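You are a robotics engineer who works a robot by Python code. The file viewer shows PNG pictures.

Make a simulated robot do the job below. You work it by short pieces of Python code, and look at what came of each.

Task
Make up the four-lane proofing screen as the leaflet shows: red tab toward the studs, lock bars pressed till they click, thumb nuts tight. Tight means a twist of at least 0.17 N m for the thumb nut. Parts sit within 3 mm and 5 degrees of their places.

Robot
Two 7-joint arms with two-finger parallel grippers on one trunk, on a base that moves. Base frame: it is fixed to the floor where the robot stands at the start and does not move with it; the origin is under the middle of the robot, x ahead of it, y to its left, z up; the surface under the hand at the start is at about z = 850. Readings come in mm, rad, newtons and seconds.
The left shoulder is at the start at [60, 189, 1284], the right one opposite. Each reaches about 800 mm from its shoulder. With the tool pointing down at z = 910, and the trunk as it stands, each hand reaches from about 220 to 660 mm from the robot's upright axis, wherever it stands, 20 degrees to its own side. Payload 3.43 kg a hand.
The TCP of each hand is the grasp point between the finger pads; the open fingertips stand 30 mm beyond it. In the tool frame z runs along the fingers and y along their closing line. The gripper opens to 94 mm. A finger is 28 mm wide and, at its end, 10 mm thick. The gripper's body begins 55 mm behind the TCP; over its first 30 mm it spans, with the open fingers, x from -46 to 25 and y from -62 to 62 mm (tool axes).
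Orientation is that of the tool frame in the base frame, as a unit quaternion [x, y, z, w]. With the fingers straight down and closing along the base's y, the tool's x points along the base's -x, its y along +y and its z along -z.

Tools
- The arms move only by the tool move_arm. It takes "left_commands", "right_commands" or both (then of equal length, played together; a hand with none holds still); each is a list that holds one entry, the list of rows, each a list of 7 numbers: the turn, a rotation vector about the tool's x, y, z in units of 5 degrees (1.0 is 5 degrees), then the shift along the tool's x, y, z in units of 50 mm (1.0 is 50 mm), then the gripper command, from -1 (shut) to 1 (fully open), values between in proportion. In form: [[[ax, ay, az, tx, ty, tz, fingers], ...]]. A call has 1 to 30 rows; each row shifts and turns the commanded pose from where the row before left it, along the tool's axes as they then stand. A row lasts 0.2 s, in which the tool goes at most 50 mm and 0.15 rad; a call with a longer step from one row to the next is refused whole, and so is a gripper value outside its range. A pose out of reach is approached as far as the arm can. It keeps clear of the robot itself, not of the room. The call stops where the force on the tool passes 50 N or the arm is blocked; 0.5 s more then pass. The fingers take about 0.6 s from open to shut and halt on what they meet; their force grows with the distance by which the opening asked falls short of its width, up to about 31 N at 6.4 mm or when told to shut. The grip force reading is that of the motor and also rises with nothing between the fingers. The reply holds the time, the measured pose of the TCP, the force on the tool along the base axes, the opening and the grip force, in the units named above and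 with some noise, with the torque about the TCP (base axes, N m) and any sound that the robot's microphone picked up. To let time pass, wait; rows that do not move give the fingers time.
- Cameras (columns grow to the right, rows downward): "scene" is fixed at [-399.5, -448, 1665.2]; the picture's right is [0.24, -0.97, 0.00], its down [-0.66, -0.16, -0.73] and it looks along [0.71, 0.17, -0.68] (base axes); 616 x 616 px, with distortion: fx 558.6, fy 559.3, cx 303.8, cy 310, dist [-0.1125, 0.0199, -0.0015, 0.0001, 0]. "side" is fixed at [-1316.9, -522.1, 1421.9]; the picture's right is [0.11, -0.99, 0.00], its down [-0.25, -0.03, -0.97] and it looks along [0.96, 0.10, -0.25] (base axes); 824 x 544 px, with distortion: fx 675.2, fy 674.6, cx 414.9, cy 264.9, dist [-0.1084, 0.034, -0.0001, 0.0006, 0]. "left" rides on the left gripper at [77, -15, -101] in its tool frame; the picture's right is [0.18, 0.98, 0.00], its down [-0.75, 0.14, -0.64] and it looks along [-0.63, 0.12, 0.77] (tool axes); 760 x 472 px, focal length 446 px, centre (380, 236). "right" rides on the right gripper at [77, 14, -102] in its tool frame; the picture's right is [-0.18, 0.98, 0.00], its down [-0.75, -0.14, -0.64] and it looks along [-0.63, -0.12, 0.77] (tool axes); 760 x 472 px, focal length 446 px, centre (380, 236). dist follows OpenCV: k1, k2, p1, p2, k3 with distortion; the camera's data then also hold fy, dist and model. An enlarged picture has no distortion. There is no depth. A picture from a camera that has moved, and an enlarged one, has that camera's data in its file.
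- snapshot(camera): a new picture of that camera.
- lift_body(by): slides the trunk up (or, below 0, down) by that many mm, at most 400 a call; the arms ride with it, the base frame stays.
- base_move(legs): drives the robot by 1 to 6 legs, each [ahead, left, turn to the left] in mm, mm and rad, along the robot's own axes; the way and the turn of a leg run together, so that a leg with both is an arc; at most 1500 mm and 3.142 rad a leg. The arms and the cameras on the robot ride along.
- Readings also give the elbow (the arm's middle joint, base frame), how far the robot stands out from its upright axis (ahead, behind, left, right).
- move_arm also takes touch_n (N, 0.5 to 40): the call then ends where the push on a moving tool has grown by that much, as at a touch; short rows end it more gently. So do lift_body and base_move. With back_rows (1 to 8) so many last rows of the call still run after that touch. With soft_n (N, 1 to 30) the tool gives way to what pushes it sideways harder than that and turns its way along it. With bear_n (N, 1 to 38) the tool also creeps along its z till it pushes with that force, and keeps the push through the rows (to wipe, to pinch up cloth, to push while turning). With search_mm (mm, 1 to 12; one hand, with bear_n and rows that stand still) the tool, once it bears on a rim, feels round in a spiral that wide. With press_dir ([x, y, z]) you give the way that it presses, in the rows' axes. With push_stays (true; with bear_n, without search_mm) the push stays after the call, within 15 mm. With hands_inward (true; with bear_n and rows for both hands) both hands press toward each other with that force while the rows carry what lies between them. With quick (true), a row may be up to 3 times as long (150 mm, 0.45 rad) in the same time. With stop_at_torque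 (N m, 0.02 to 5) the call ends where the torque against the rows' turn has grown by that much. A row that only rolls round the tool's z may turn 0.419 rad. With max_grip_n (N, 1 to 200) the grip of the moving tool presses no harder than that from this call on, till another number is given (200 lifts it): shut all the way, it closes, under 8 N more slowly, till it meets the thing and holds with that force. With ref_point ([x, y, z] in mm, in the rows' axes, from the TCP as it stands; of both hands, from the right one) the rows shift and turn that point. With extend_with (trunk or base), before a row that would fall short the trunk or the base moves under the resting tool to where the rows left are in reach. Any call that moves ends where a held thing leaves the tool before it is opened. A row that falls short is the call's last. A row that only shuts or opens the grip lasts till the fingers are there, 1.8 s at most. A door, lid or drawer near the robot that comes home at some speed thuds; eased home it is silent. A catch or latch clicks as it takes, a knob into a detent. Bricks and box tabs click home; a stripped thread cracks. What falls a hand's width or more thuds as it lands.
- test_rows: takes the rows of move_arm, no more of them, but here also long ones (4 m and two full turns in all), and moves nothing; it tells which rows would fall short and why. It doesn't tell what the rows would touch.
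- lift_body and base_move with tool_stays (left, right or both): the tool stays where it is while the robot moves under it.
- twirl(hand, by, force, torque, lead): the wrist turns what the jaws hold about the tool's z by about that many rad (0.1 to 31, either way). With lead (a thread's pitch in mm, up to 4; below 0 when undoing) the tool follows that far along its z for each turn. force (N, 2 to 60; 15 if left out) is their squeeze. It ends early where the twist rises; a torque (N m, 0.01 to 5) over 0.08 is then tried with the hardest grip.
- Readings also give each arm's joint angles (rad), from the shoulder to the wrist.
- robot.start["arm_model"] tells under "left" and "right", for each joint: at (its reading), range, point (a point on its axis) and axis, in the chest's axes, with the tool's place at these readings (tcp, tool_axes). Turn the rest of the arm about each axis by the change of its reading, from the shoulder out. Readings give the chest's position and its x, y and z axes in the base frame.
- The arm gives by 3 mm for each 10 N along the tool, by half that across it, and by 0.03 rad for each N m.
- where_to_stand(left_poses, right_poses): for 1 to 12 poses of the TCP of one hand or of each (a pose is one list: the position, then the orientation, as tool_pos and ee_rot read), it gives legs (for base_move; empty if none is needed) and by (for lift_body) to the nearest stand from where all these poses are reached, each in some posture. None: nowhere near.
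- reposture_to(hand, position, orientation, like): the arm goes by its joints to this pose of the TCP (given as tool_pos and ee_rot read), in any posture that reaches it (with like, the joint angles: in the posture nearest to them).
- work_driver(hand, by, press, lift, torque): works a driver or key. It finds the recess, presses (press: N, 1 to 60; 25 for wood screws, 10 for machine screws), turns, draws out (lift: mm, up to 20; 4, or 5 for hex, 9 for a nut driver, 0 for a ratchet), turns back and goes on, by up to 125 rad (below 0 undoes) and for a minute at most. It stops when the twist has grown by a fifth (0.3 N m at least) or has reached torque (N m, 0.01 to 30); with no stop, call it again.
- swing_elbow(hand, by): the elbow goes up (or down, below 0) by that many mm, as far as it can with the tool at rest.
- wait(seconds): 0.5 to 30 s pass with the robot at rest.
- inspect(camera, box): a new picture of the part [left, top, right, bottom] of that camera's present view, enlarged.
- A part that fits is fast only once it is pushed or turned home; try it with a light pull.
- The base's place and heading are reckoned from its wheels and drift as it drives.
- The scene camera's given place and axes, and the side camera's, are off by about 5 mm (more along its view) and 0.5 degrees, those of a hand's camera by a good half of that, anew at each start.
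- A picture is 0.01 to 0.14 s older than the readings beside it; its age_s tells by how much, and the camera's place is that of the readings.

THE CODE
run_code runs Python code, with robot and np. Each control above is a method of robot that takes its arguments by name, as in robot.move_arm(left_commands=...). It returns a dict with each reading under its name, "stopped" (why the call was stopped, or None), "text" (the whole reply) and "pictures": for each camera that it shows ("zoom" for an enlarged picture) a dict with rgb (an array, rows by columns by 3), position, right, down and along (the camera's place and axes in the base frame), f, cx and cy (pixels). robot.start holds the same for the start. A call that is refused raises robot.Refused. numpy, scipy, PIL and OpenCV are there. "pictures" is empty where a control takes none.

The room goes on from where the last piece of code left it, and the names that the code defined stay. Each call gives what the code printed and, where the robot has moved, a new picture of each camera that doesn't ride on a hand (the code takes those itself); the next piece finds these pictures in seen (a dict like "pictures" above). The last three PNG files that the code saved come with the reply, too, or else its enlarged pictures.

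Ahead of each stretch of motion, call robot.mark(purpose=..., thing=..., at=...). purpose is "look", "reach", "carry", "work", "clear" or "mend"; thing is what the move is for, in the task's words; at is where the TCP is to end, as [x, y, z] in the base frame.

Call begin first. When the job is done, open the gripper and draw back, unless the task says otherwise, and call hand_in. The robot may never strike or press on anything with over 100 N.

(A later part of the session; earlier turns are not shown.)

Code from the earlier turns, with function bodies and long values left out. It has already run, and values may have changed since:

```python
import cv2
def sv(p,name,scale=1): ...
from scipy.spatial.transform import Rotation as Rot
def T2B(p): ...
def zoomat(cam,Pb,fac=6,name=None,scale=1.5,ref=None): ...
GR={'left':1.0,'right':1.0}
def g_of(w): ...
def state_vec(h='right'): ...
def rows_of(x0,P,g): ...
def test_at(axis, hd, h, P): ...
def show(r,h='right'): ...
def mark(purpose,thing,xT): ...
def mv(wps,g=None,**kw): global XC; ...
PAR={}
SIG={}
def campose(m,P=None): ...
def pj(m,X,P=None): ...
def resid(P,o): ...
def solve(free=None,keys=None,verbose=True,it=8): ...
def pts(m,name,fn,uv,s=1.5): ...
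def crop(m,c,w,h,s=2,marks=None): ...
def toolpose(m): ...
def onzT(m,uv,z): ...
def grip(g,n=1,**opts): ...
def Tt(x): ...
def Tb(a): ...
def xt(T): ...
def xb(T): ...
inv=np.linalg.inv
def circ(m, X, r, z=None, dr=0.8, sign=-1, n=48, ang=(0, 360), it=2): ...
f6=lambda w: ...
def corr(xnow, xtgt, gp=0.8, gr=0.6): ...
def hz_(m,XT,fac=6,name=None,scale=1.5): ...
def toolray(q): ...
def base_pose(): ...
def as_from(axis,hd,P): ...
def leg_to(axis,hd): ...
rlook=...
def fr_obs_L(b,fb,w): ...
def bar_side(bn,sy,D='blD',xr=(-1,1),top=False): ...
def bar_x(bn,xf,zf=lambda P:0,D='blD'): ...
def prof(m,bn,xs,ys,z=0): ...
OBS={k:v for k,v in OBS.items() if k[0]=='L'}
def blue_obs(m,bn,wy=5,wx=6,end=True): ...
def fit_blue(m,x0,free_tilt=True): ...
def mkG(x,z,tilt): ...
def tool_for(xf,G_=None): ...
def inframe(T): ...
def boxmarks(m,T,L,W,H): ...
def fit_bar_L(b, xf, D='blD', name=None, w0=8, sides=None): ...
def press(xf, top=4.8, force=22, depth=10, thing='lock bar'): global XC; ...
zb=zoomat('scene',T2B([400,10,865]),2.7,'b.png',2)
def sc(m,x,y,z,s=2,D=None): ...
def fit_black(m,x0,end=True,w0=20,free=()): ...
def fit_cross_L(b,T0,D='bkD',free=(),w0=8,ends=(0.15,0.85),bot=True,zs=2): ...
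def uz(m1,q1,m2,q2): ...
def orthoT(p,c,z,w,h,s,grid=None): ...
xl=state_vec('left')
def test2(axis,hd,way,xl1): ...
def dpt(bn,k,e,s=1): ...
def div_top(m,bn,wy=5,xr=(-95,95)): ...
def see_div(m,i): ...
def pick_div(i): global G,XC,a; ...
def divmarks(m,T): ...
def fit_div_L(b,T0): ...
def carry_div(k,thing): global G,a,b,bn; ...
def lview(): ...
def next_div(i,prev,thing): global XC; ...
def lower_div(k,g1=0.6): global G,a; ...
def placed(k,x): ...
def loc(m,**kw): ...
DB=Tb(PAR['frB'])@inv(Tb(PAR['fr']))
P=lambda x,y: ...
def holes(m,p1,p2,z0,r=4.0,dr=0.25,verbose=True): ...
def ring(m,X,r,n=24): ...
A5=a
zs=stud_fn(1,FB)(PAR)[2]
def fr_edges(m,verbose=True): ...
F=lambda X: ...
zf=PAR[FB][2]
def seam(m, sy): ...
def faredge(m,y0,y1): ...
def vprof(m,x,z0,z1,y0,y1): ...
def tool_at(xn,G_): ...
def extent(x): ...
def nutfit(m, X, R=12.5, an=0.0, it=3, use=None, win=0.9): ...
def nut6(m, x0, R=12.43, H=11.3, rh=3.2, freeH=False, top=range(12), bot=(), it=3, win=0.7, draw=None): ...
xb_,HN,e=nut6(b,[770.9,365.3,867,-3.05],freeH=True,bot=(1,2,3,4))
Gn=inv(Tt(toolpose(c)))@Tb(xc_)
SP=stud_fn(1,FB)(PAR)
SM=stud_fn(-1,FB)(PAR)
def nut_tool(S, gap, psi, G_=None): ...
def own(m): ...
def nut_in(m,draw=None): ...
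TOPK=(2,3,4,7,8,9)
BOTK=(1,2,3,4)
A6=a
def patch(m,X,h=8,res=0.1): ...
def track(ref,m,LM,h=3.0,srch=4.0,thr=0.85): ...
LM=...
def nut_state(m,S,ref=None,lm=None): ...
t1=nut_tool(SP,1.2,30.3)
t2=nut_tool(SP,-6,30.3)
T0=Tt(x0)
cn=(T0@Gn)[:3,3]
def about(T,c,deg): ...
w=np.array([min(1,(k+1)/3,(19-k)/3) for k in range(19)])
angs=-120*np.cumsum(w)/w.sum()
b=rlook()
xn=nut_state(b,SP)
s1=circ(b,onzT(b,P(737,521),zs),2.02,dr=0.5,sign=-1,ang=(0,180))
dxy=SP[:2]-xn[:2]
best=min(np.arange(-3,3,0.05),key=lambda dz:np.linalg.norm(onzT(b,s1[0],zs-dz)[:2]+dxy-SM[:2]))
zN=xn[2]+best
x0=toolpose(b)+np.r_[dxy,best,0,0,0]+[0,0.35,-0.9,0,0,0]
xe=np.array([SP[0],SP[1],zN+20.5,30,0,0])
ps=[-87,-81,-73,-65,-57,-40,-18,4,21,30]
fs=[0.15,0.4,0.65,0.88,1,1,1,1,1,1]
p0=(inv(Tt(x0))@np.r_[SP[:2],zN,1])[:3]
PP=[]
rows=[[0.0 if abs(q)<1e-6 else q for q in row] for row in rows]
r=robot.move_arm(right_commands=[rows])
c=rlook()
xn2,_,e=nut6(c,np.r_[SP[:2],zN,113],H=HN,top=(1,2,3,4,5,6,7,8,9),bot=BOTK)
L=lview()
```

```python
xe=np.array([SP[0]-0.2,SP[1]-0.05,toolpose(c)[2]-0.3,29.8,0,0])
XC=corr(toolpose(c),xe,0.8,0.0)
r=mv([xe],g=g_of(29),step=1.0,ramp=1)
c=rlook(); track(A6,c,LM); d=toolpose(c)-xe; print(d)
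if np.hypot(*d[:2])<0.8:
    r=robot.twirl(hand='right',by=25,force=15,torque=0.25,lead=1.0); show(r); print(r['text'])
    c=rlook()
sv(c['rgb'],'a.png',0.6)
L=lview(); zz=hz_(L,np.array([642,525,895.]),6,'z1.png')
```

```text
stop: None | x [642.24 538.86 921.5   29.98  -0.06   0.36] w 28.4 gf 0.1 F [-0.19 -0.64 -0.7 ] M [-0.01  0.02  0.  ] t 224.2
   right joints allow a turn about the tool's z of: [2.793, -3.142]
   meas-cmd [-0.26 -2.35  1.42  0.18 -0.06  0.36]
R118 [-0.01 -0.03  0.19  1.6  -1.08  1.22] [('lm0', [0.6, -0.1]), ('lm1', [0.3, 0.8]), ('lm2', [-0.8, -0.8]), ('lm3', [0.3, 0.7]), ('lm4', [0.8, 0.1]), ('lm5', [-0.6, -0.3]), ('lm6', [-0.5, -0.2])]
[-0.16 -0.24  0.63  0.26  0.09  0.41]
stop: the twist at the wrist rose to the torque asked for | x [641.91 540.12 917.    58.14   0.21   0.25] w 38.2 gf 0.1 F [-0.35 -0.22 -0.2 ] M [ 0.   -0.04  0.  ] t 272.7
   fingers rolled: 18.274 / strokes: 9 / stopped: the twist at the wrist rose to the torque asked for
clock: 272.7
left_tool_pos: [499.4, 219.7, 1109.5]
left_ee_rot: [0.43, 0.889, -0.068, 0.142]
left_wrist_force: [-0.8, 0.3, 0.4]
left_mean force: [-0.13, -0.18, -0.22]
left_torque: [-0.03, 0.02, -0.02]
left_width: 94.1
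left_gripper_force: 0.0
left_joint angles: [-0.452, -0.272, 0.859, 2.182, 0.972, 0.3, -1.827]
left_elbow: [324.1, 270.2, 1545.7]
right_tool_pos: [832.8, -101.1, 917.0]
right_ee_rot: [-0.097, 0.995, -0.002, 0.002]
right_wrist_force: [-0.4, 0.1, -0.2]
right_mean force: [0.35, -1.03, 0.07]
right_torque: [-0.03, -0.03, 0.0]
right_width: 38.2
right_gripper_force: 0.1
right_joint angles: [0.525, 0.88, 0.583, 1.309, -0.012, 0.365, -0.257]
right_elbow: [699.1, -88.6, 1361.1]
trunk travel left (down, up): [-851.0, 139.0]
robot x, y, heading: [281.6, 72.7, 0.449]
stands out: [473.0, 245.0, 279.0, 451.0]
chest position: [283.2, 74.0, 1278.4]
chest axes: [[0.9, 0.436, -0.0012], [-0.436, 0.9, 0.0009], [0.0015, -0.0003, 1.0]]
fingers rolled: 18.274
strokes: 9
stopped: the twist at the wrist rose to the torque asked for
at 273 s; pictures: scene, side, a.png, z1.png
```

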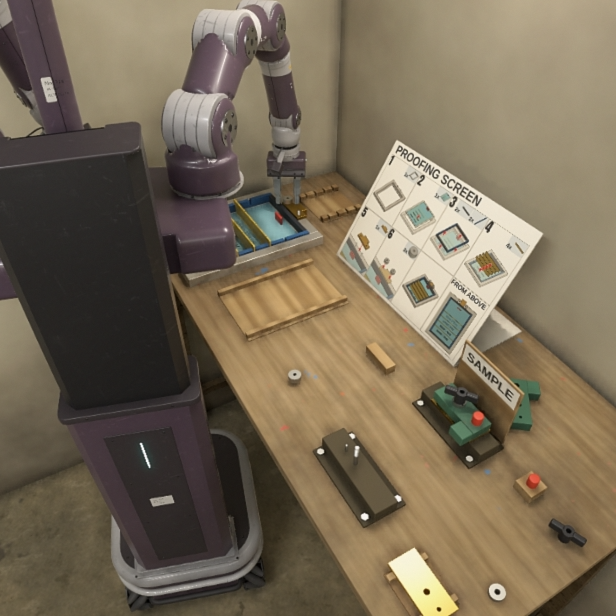

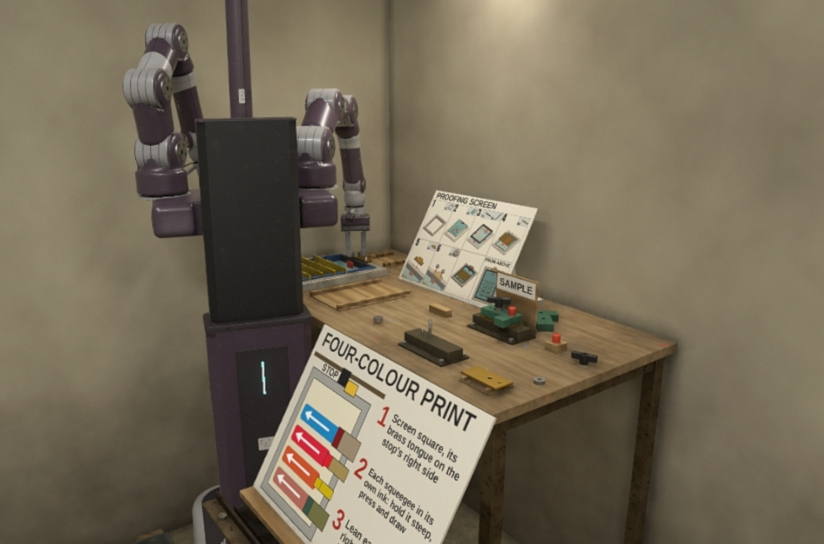

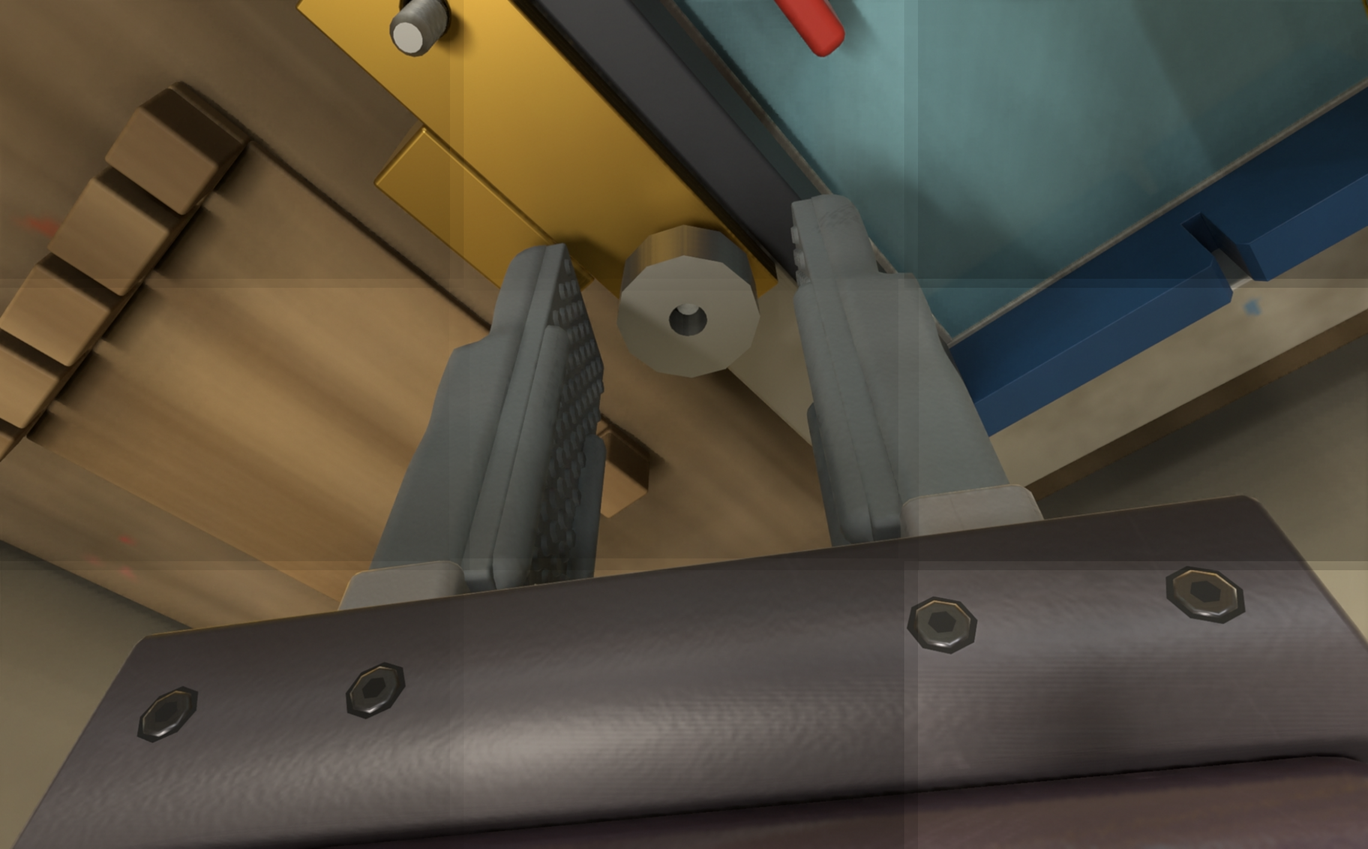

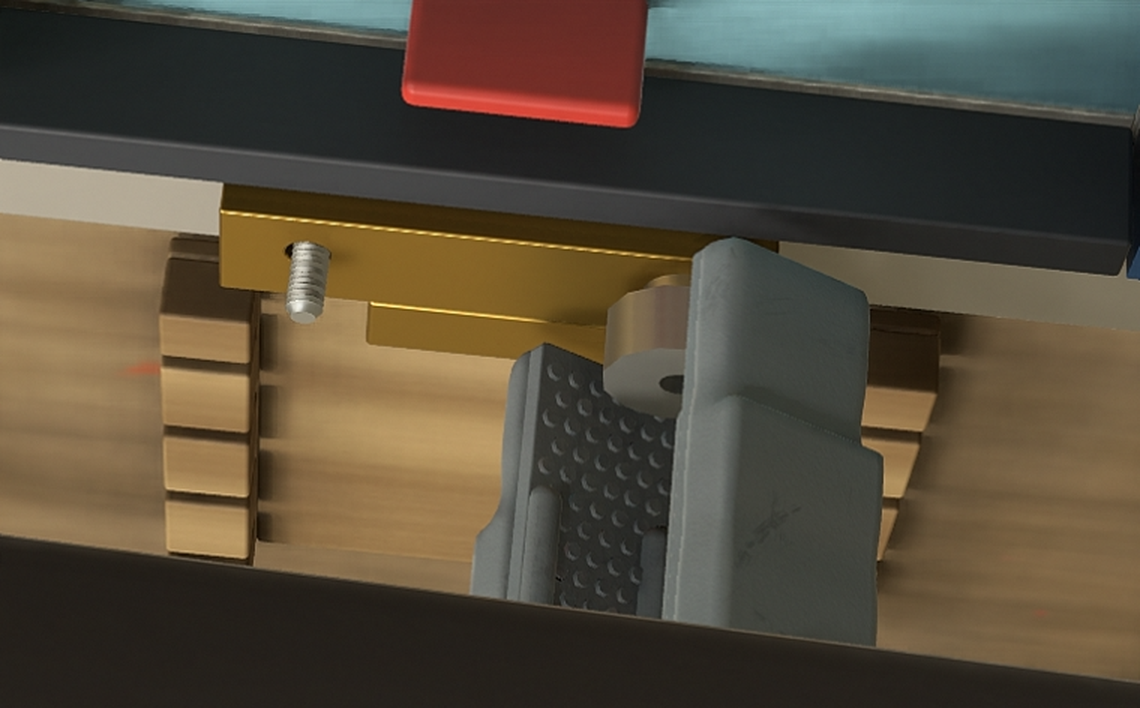

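```python
C6=c
s1=circ(c,onzT(c,P(408,38),zs),2.02,dr=0.4,sign=-1); xn2,_,e=nut6(c,np.r_[onzT(c,P(688,320),zs+5.3),143],H=HN,top=(1,2,3,4,5,6,7,8,9),bot=BOTK,it=4); print(s1[1:],xn2-np.r_[SP,0,0,0],e)
print(base_pose(), state_vec('left'), xl)
N1=sc(zb,555,649,866,D=DB); print(N1)
z1=zoomat('scene',T2B(N1),6,'z1.png',1.5)
xl=state_vec('left')
for ax_,hd in (((105,240),58),((115,245),60),((125,250),58),((139,256),55),((139,256),50)):
    way=[f6([520,260,960,-10]),f6([N1[0],N1[1],935,-60]),f6([N1[0],N1[1],886,-60]),f6([N1[0]-8,N1[1]-4,886,-60]),f6([N1[0],N1[1],950,-60]),f6([520,260,960,-10]),f6([SM[0],SM[1],950,30]),f6([SM[0],SM[1],916,30])]
    print(ax_,hd,test_at(ax_,hd,'right',way)[:300])
```

```text
(array([641.69, 479.  , 891.53]), np.float64(2.0408778431363426), np.float64(0.00999126849728671)) [ -1.2   -2.88   6.92 140.68   0.11   0.  ] 0.1746030800930421
(array([138.88, 255.53,   0.  ]), np.float64(72.72580500137397)) [ 179.91  515.07 1109.5    -4.64   18.12   -0.07] [ 177.12  515.9  1110.5    -4.69   18.      0.23]
[380.52  23.08 865.97]
(105, 240) 58 every row is in reach
(115, 245) 60 right hand would fall short: row 4 (row 4: joint 1 at its end (1 is at the shoulder); short by 6.0 mm and 0.0 rad; another posture of the arm reaches the last pose; with extend_with the robot looks for a place from which the rows are in reach)
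(125, 250) 58 right hand would fall short: row 4 (row 4: joint 1 at its end (1 is at the shoulder); short by 7.0 mm and 0.0 rad; another posture of the arm reaches the last pose; with extend_with the robot looks for a place from which the rows are in reach)
(139, 256) 55 right hand would fall short: row 4 (row 4: joint 1 at its end (1 is at the shoulder); short by 6.0 mm and 0.0 rad; another posture of the arm reaches the last pose; with extend_with the robot looks for a place from which the rows are in reach)
(139, 256) 50 every row is in reach
at 273 s; pictures: scene, side, z1.png
```

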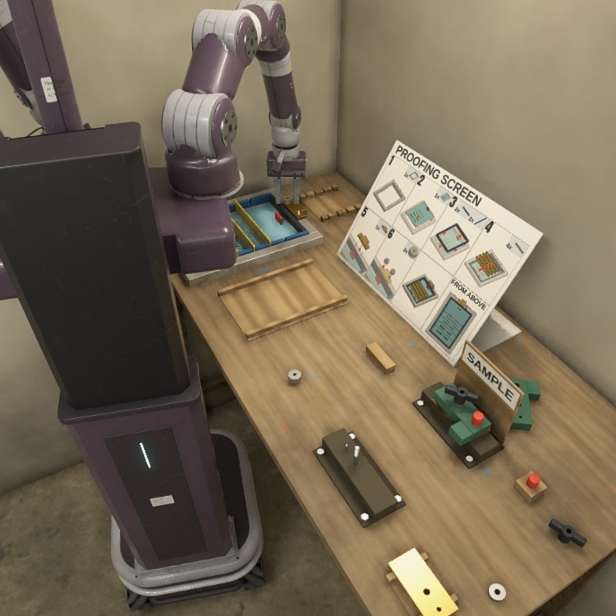

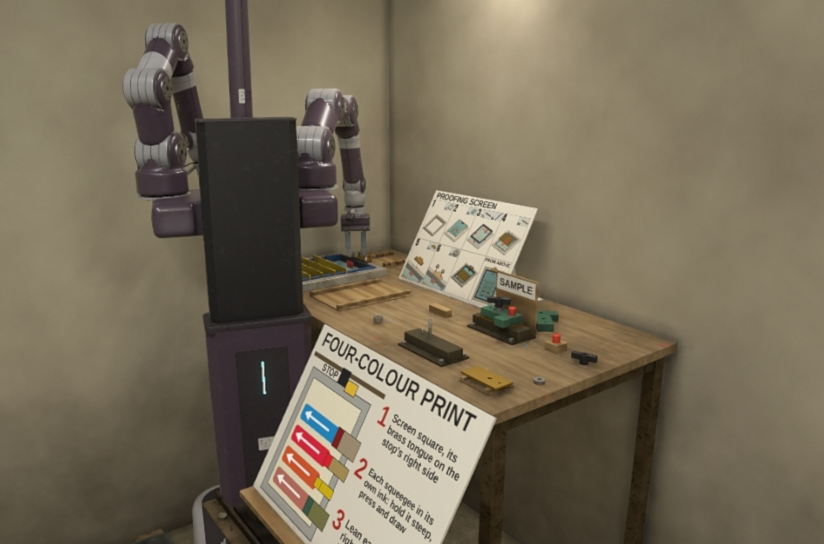

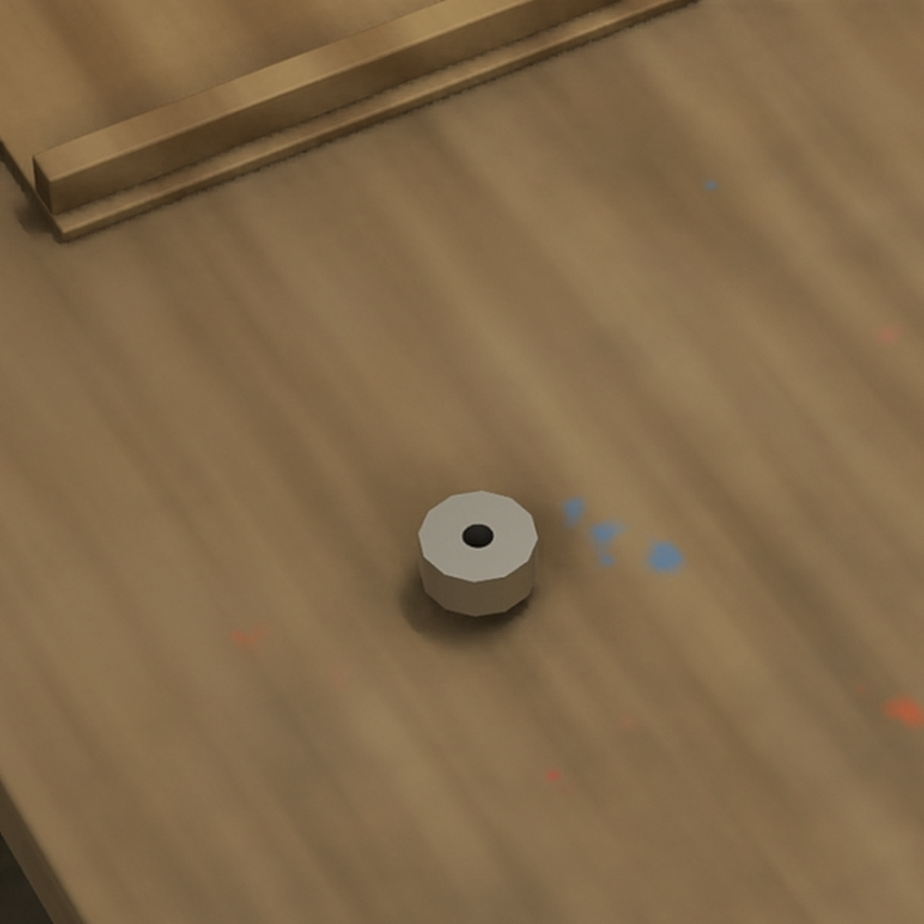

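```python
B2=((97,236),55)
hovN=f6([N1[0],N1[1],926,-55])
way=[f6([520,260,960,-10]),hovN,f6([N1[0]-10,N1[1]-5,886,-60]),f6([N1[0],N1[1],950,-60]),f6([520,260,960,-10]),f6([SM[0],SM[1],950,30]),f6([SM[0],SM[1],916,30])]
t=test2(*B2,way,xl); print(t); assert 'every row' in t
pre=as_from(*B2,[hovN])[0]; print(pre,leg_to(*B2))
XC=toolpose(C6); GR['right']=g_of(38.2)
wps=[np.r_[XC[:2],965,XC[3],0,0],np.r_[pre[:2]+[22,55],950,pre[3]+14,0,0],pre]
mark('reach','second thumb nut',np.r_[N1[:2],886])
r=mv(wps,g=g_of(44),gspan=(0.3,0.6),step=45,blend=30)
r=robot.base_move(legs=[leg_to(*B2)],tool_stays='left'); show(r); print(base_pose())
a=rlook(); print(toolpose(a)); sv(a['rgb'],'a.png',0.6)
```

```text
every row is in reach
[473.77 139.04 926.   -37.27   0.     0.  ] [-36.126830087699915, 29.111023499258593, -0.3093736598404538]
stop: None | x [477.96 137.18 926.   -37.    -0.07  -0.25] w 44.4 gf 0.0 F [-0.41 -0.3  -0.3 ] M [-0.03 -0.    0.01] t 277.7
   right joints allow a turn about the tool's z of: [2.967, -2.967]
   meas-cmd [ 4.19 -1.85  0.    0.27 -0.07 -0.25]
stop: None | x [383.53  18.91 925.8  -54.93  -0.03  -0.32] w 44.4 gf 0.1 F [ 1.14 -0.24 -0.4 ] M [-0.02 -0.02  0.06] t 280.8
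(array([ 96.28, 237.42,   0.  ]), np.float64(55.25059224988386))
[385.21  18.99 926.14 -54.78  -0.07  -0.29]
at 281 s; pictures: scene, side, a.png
```

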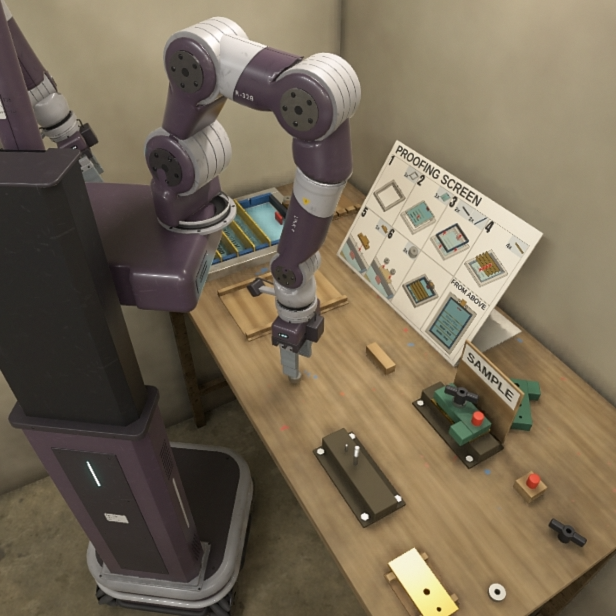

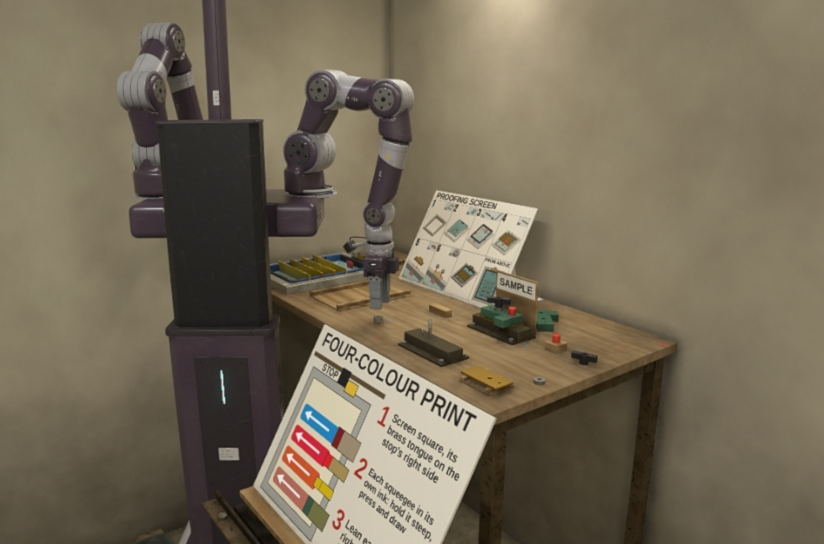

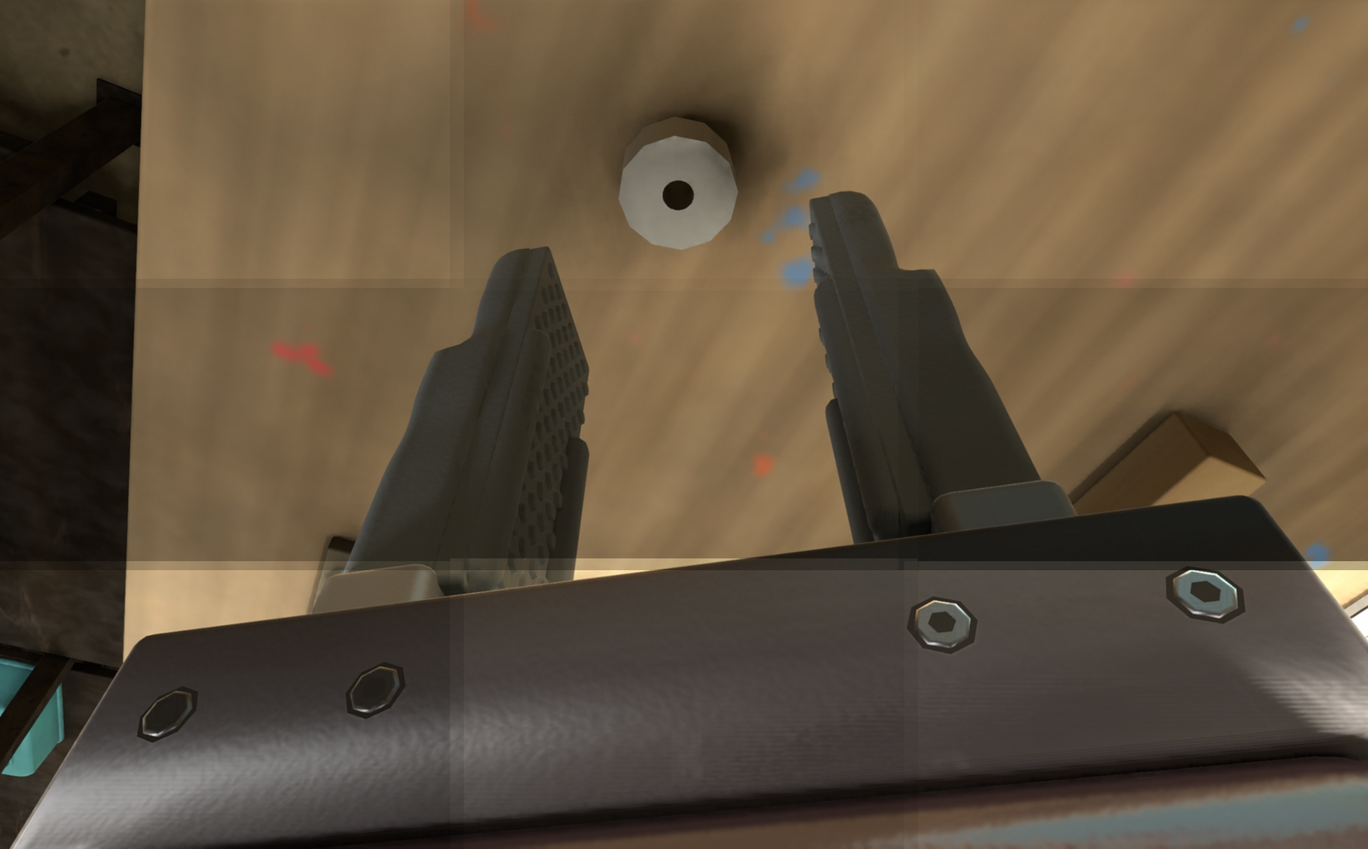

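```python
n=circ(a,onzT(a,P(678,195),866.7),3.2,dr=0.4,sign=1)
v0=onzT(a,P(675,136),866.7)-n[1]; an=np.degrees(np.arctan2(v0[1],v0[0]))
nf=nutfit(a,n[1],12.5,an); print(nf)
cz=campose(a)[0]; cN=cz+(nf[0]-cz)*12.48/nf[1]; cN=(cN+nf[0])/2; print(cN)
psiN=-55+((nf[2]+15+55+15)%30-15); print(psiN)
tg=np.r_[cN[:2],cN[2]+20.3,psiN,0,0]
XC=corr(toolpose(a),tg,0.85,0.6)
mark('reach','second thumb nut',tg)
r=mv([tg+[0,0,14,0,0,0],tg],blend=8,opts=dict(touch_n=3))
b=rlook(); print(toolpose(b))
n=circ(b,cN,3.2,dr=1.8,sign=1,it=4); nf=nutfit(b,n[1],12.48,nf[2]); cz=campose(b)[0]; cN=cz+(nf[0]-cz)*12.48/nf[1]
print(nf,(inv(Tt(toolpose(b)))@np.r_[cN,1])[:3]); sv(crop(b,n[0],900,600,1.3),'a.png')
```

```text
(array([380.94,  23.31, 866.7 ]), np.float64(12.417783876496213), np.float64(117.83436075535336), np.float64(0.016288037378497044))
[381.01  23.16 866.3 ]
-47.16563924464663
stop: None | x [382.27  24.6  888.   -50.38  -0.1   -0.24] w 44.4 gf 0.1 F [-0.33 -0.65 -0.1 ] M [ 0.02 -0.01  0.  ] t 282.8
   right joints allow a turn about the tool's z of: [3.142, -2.793]
   meas-cmd [ 1.26  1.44  1.4  -3.21 -0.1  -0.24]
[380.81  24.64 888.46 -50.42  -0.01  -0.15]
(array([379.43,  23.49, 866.3 ]), np.float64(12.48513177977471), np.float64(117.61357825232645), np.float64(0.017137163363436514)) [ 0.02 -1.84 22.1 ]
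at 283 s; pictures: scene, side, a.png
```

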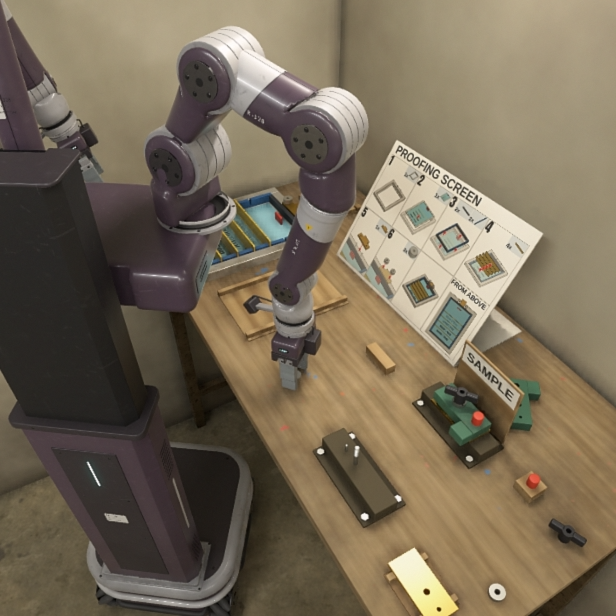

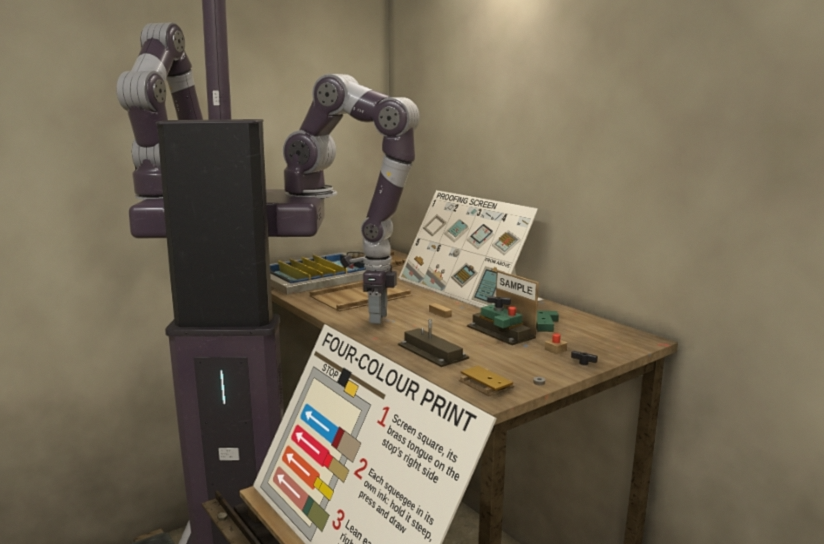

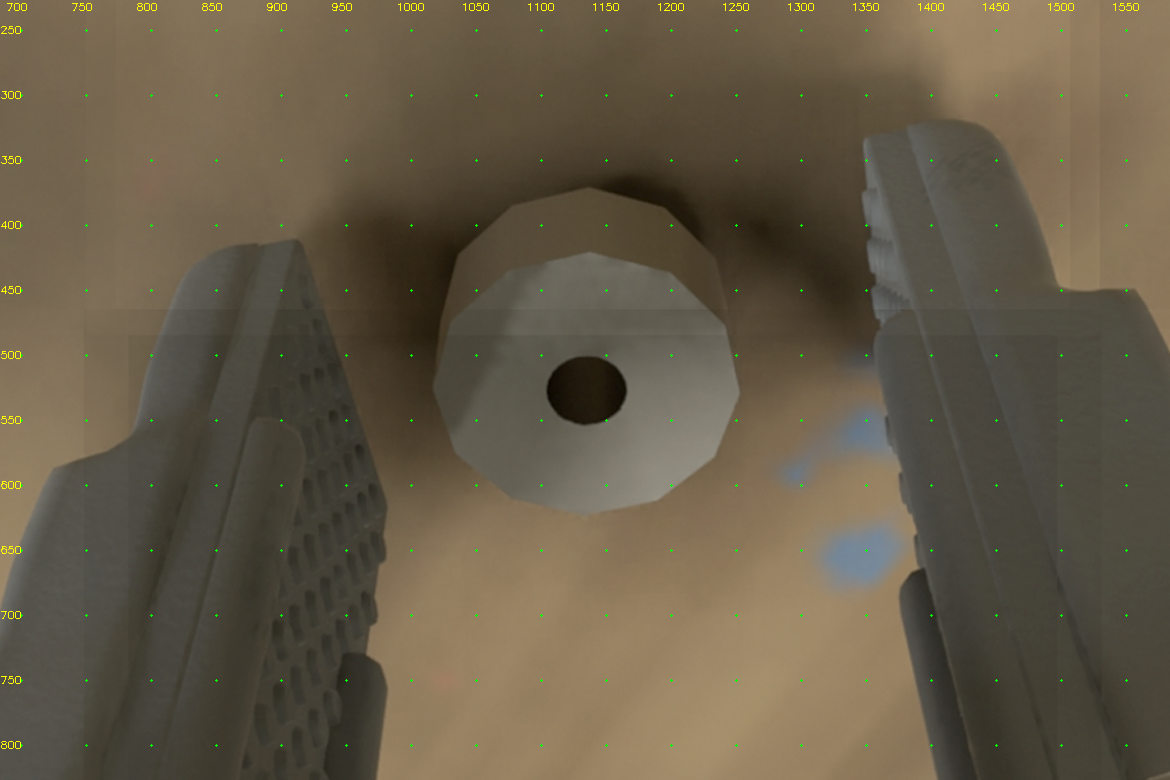

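```python
r=robot.move_arm(right_commands=[[[0,0,0,0,-1.6/50,1.6/50,g_of(38)],[0,0,0,0,0,0,g_of(32)],[0,0,0,0,0,0,-1]]],max_grip_n=200); GR['right']=-1; show(r)
c=rlook(); print(toolpose(c))
HN=10.97
_n6=nut6
def nut6b(m,x0,**kw): return _n6(m,x0,R=12.48,rh=3.22,**kw)
n=circ(c,cN,3.2,dr=1.8,sign=1,it=4)
best=min((nut6b(c,np.r_[n[1],y],H=HN,top=TOPK,bot=BOTK) for y in (22,27,32,37)),key=lambda t:t[2]); print(best)
xc_,_,e=nut6b(c,best[0],H=HN,top=TOPK,bot=BOTK,draw='c1.png')
Gn=inv(Tt(toolpose(c)))@Tb(xc_); print(Gn[:3,3],np.degrees(Gn[:2,2]))
L=lview(); print(PAR[L['vp']],campose(L)[0]-L['c0']); zz=hz_(L,np.array([642,511,890.]),6,'z1.png')
```

```text
stop: None | x [380.39  23.9  885.   -50.38  -0.26  -0.23] w 23.0 gf 30.8 F [ 0.71 -0.12 -0.1 ] M [ 0.02 -0.01 -0.01] t 283.8
   right joints allow a turn about the tool's z of: [3.142, -2.793]
[379.42  23.46 884.86 -50.36  -0.15  -0.2 ]
(array([379.03,  24.2 , 866.01,  26.96,   0.17,   0.3 ]), np.float64(10.97), np.float64(0.16010356439963894))
[ 0.76  0.09 18.85] [-0.1   0.42]
[-0.05 -0.17  0.12 -1.1   0.65  1.3 ] [ 2.45 -0.17 -0.14]
at 284 s; pictures: scene, side, c1.png, z1.png
```

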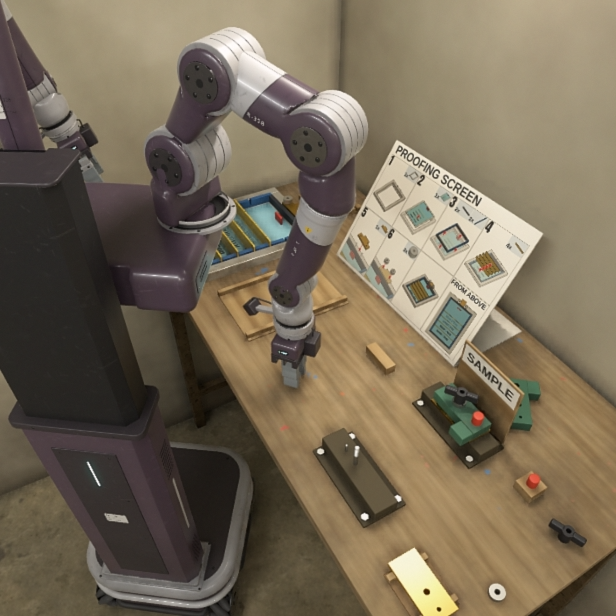

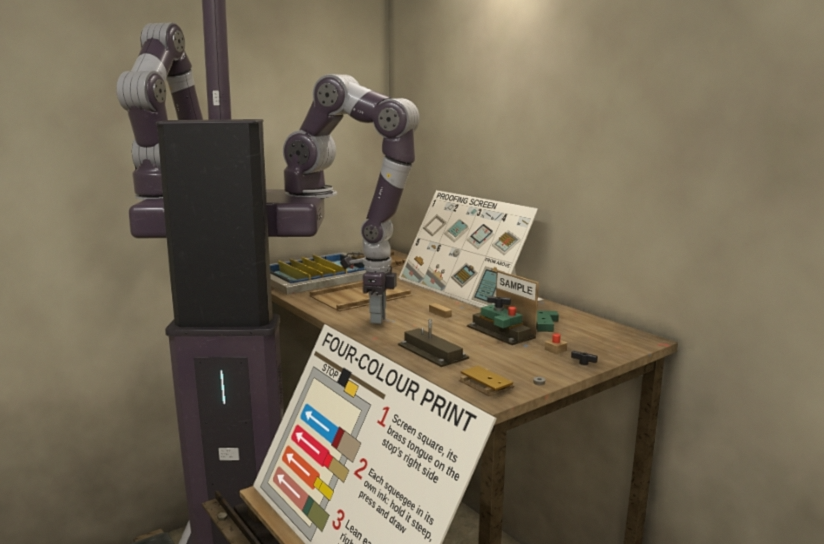

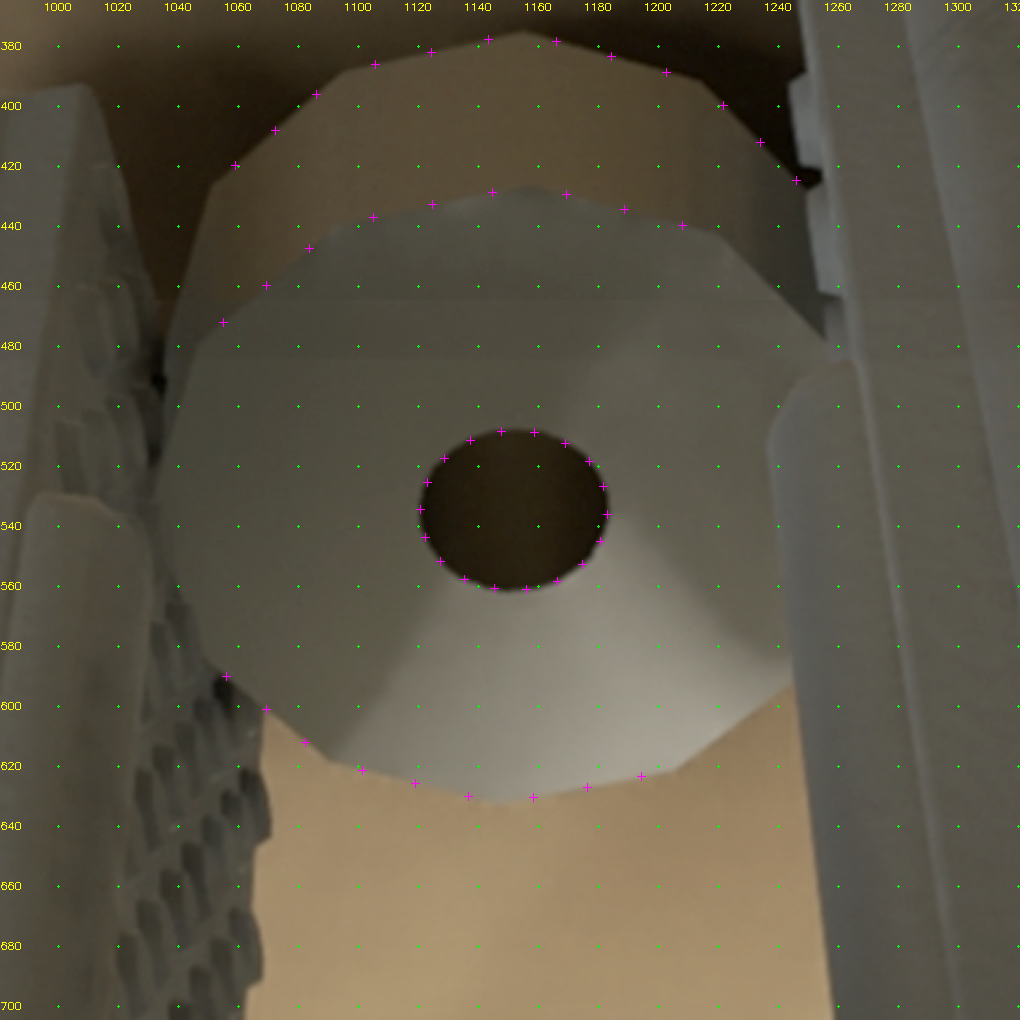

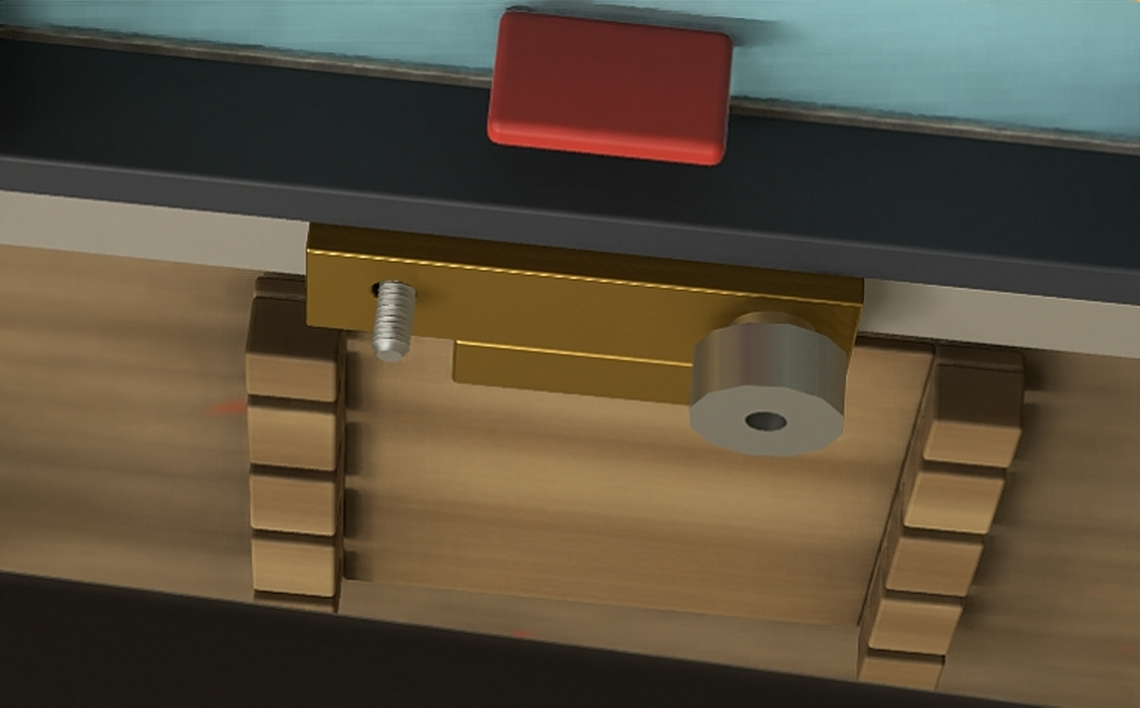

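```python
def nut_in(m,draw=None):
    x0=xb(Tt(toolpose(m))@Gn); x,_,e=nut6b(m,x0,H=HN,top=TOPK,bot=BOTK,draw=draw); return x,e
hov=nut_tool(SM-[1.5,1,0],26,30); print(hov)
XC=toolpose(c)
wps=[np.r_[XC[:2]+[3,0],945,XC[3:]],np.r_[530,190,hov[2]+4,-6,0,0],hov]
mark('carry','second thumb nut',nut_tool(SM,-7,30))
r=mv(wps,step=42,blend=70)
a=rlook(); print(toolpose(a)); sv(a['rgb'],'a.png',0.6)
L=lview(); zz=hz_(L,np.array([642,500,895.]),6,'z1.png')
```

```text
[641.47 480.44 952.38  30.     0.1   -0.42]
stop: None | x [638.08 481.47 949.9   29.98  -0.    -0.  ] w 23.0 gf 31.2 F [-0.43  0.13 -0.5 ] M [-0.02  0.01 -0.01] t 288.2
   right joints allow a turn about the tool's z of: [2.793, -3.142]
   meas-cmd [-3.38  1.03 -2.48 -0.02 -0.1   0.42]
[639.29 480.7  949.73  30.04   0.01   0.03]
at 288 s; pictures: scene, side, a.png, z1.png
```

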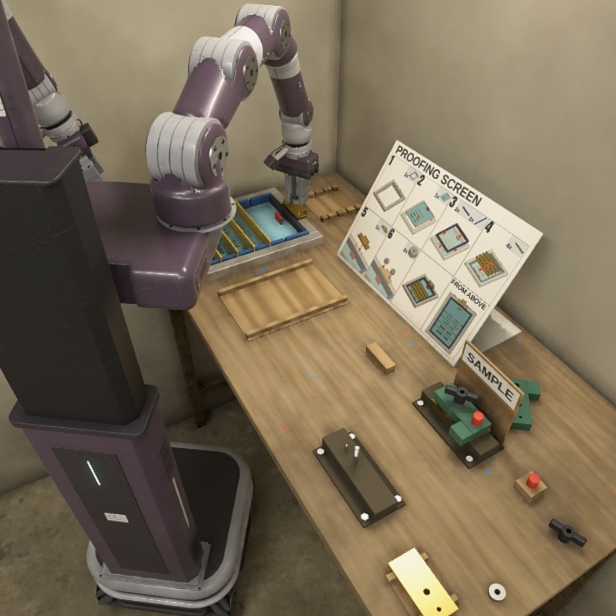

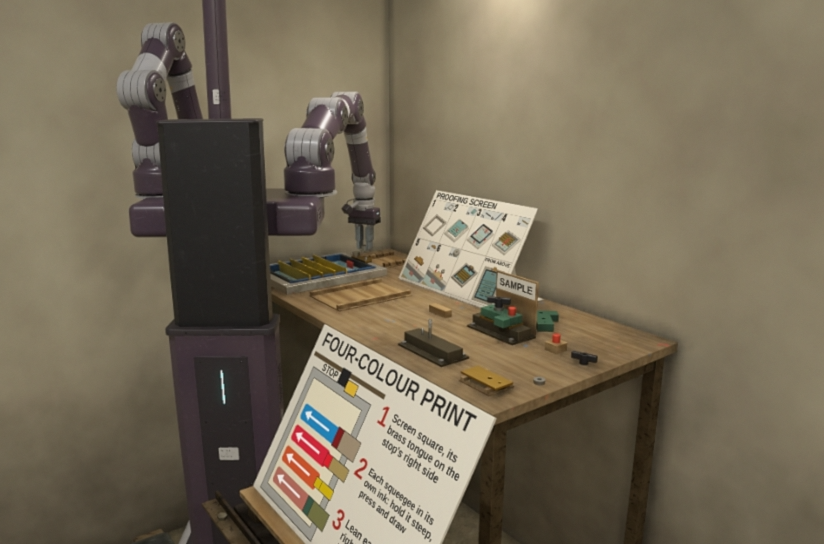

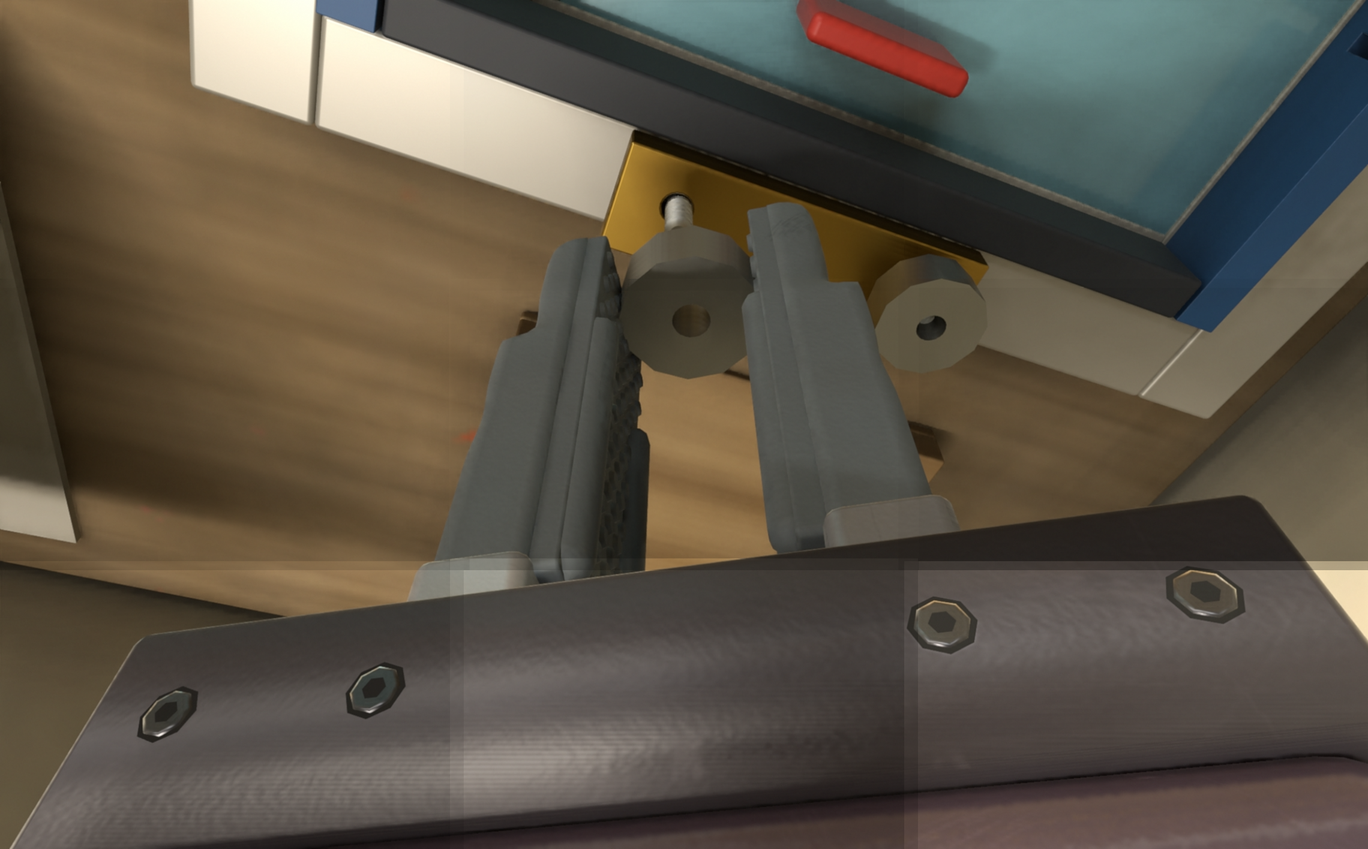

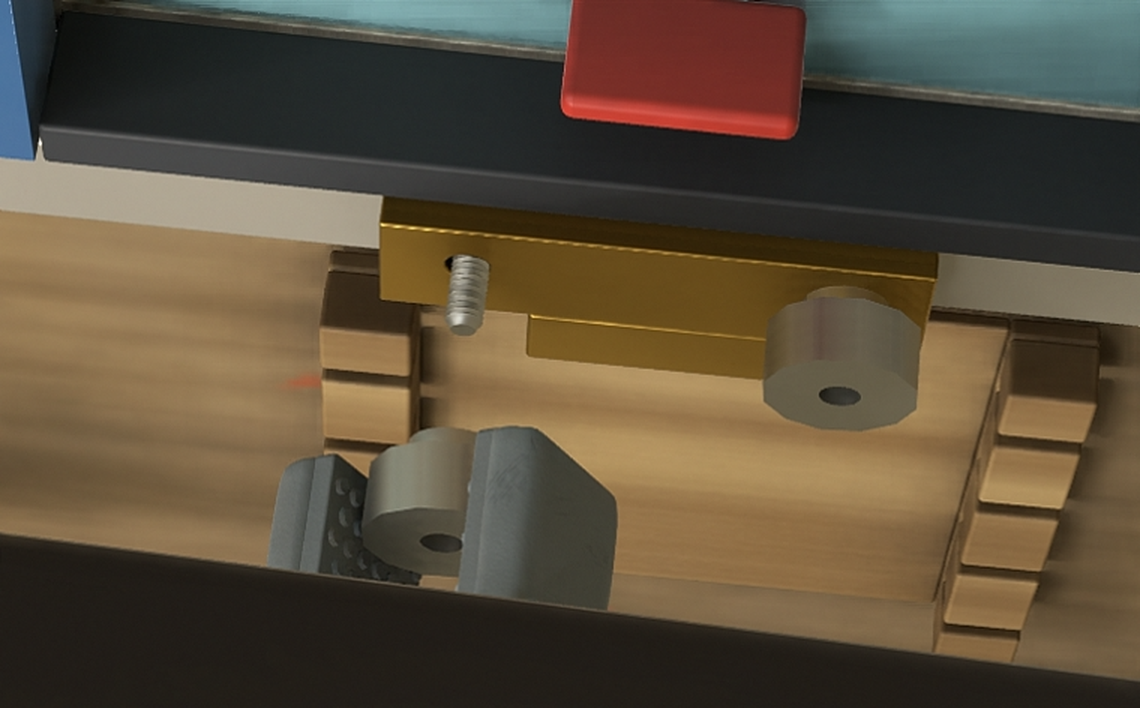

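```python
LM2=[(A6,LM[i]) for i in (2,4,5,6)]+[(A5,onzT(A5,P(126,192),zf)),(A5,onzT(A5,P(213,175),zf)),(A5,onzT(A5,P(147,75),zf+3.6))]
NT=np.r_[SP[:2],zs+5.3]
def track2(m,LMs,h=3.0,srch=5.0,thr=0.8,extra=True):
    SIG[m['vp']][:]=[0.2]*3+[3.0]*3
    for it in range(3):
        for i,(ref,X) in enumerate(LMs):
            OBS.pop(m['name']+':lm%d'%i,None)
            A=patch(ref,X,h); B=patch(m,X,h+srch)
            if A is None or B is None: continue
            R=cv2.matchTemplate(B,A,cv2.TM_CCOEFF_NORMED); _,sc_,_,l=cv2.minMaxLoc(R)
            if sc_>thr: pts(m,'lm%d'%i,(lambda X:(lambda P:X))(X),pj(m,X+np.r_[np.array(l)*0.1-srch,0]),0.8)
        if it>0 and extra:
            q=circ(m,NT,3.22,dr=0.8,sign=1,it=3,ang=(-60,150))
            if q[3]<0.06 and abs(q[2]-3.22)<0.12: pts(m,'nut2',lambda P:NT,q[0],1.0)
        if own(m): solve(free=[m['vp']],keys=own(m),verbose=False)
        srch=1.5
    print(m['name'],PAR[m['vp']],[(k.split(':')[1],np.round(resid(PAR,OBS[k]),1).tolist()) for k in own(m)])
track2(a,LM2); xn,e=nut_in(a); print(toolpose(a),xn-np.r_[SM,0,0,0],e,xb(Tt(toolpose(a))@Gn)-np.r_[SM,0,0,0])
mk=np.r_[ring(a,SM-[0,0,11],3.0,16),ring(a,SM-[0,0,1.5],3.0,16)]
sv(np.hstack([crop(a,pj(a,SM-[0,0,6]),140,140,4,mk),crop(A6,pj(A6,SP-[0,0,6]),140,140,4,np.r_[ring(A6,SP-[0,0,11],3.0,16),ring(A6,SP-[0,0,1.5],3.0,16)])]),'c1.png')
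q=circ(L,xn[:3],3.2,dr=1.2,sign=1,it=3); q2=circ(L,NT,3.2,dr=1.2,sign=1,it=3); print('left',q[1]-xn[:3],q[2:],q2[1]-NT,q2[2:])
```

```text
R125 [-0.04  0.1   0.19  3.    0.58  0.73] [('nut2', [-3.4, -0.1]), ('lm0', [5.1, 2.7]), ('lm1', [1.2, 0.3]), ('lm2', [1.2, 0.3]), ('lm3', [-5.3, -1.9]), ('lm4', [-0.8, -0.5]), ('lm5', [0.1, -0.2])]
[639.16 483.59 949.49  30.12  -0.07   0.22] [ -3.67   1.97  38.96 106.86   0.16   0.53] 0.1866438679478759 [ -3.75   1.93  39.11 107.42   0.02   0.66]
left [-1.42 -0.48  0.  ] (np.float64(3.1917198130678583), np.float64(0.08588827253168829)) [-0.7   0.15  0.  ] (np.float64(3.259992494908602), np.float64(0.0933471920526927))
at 288 s; pictures: c1.png
```

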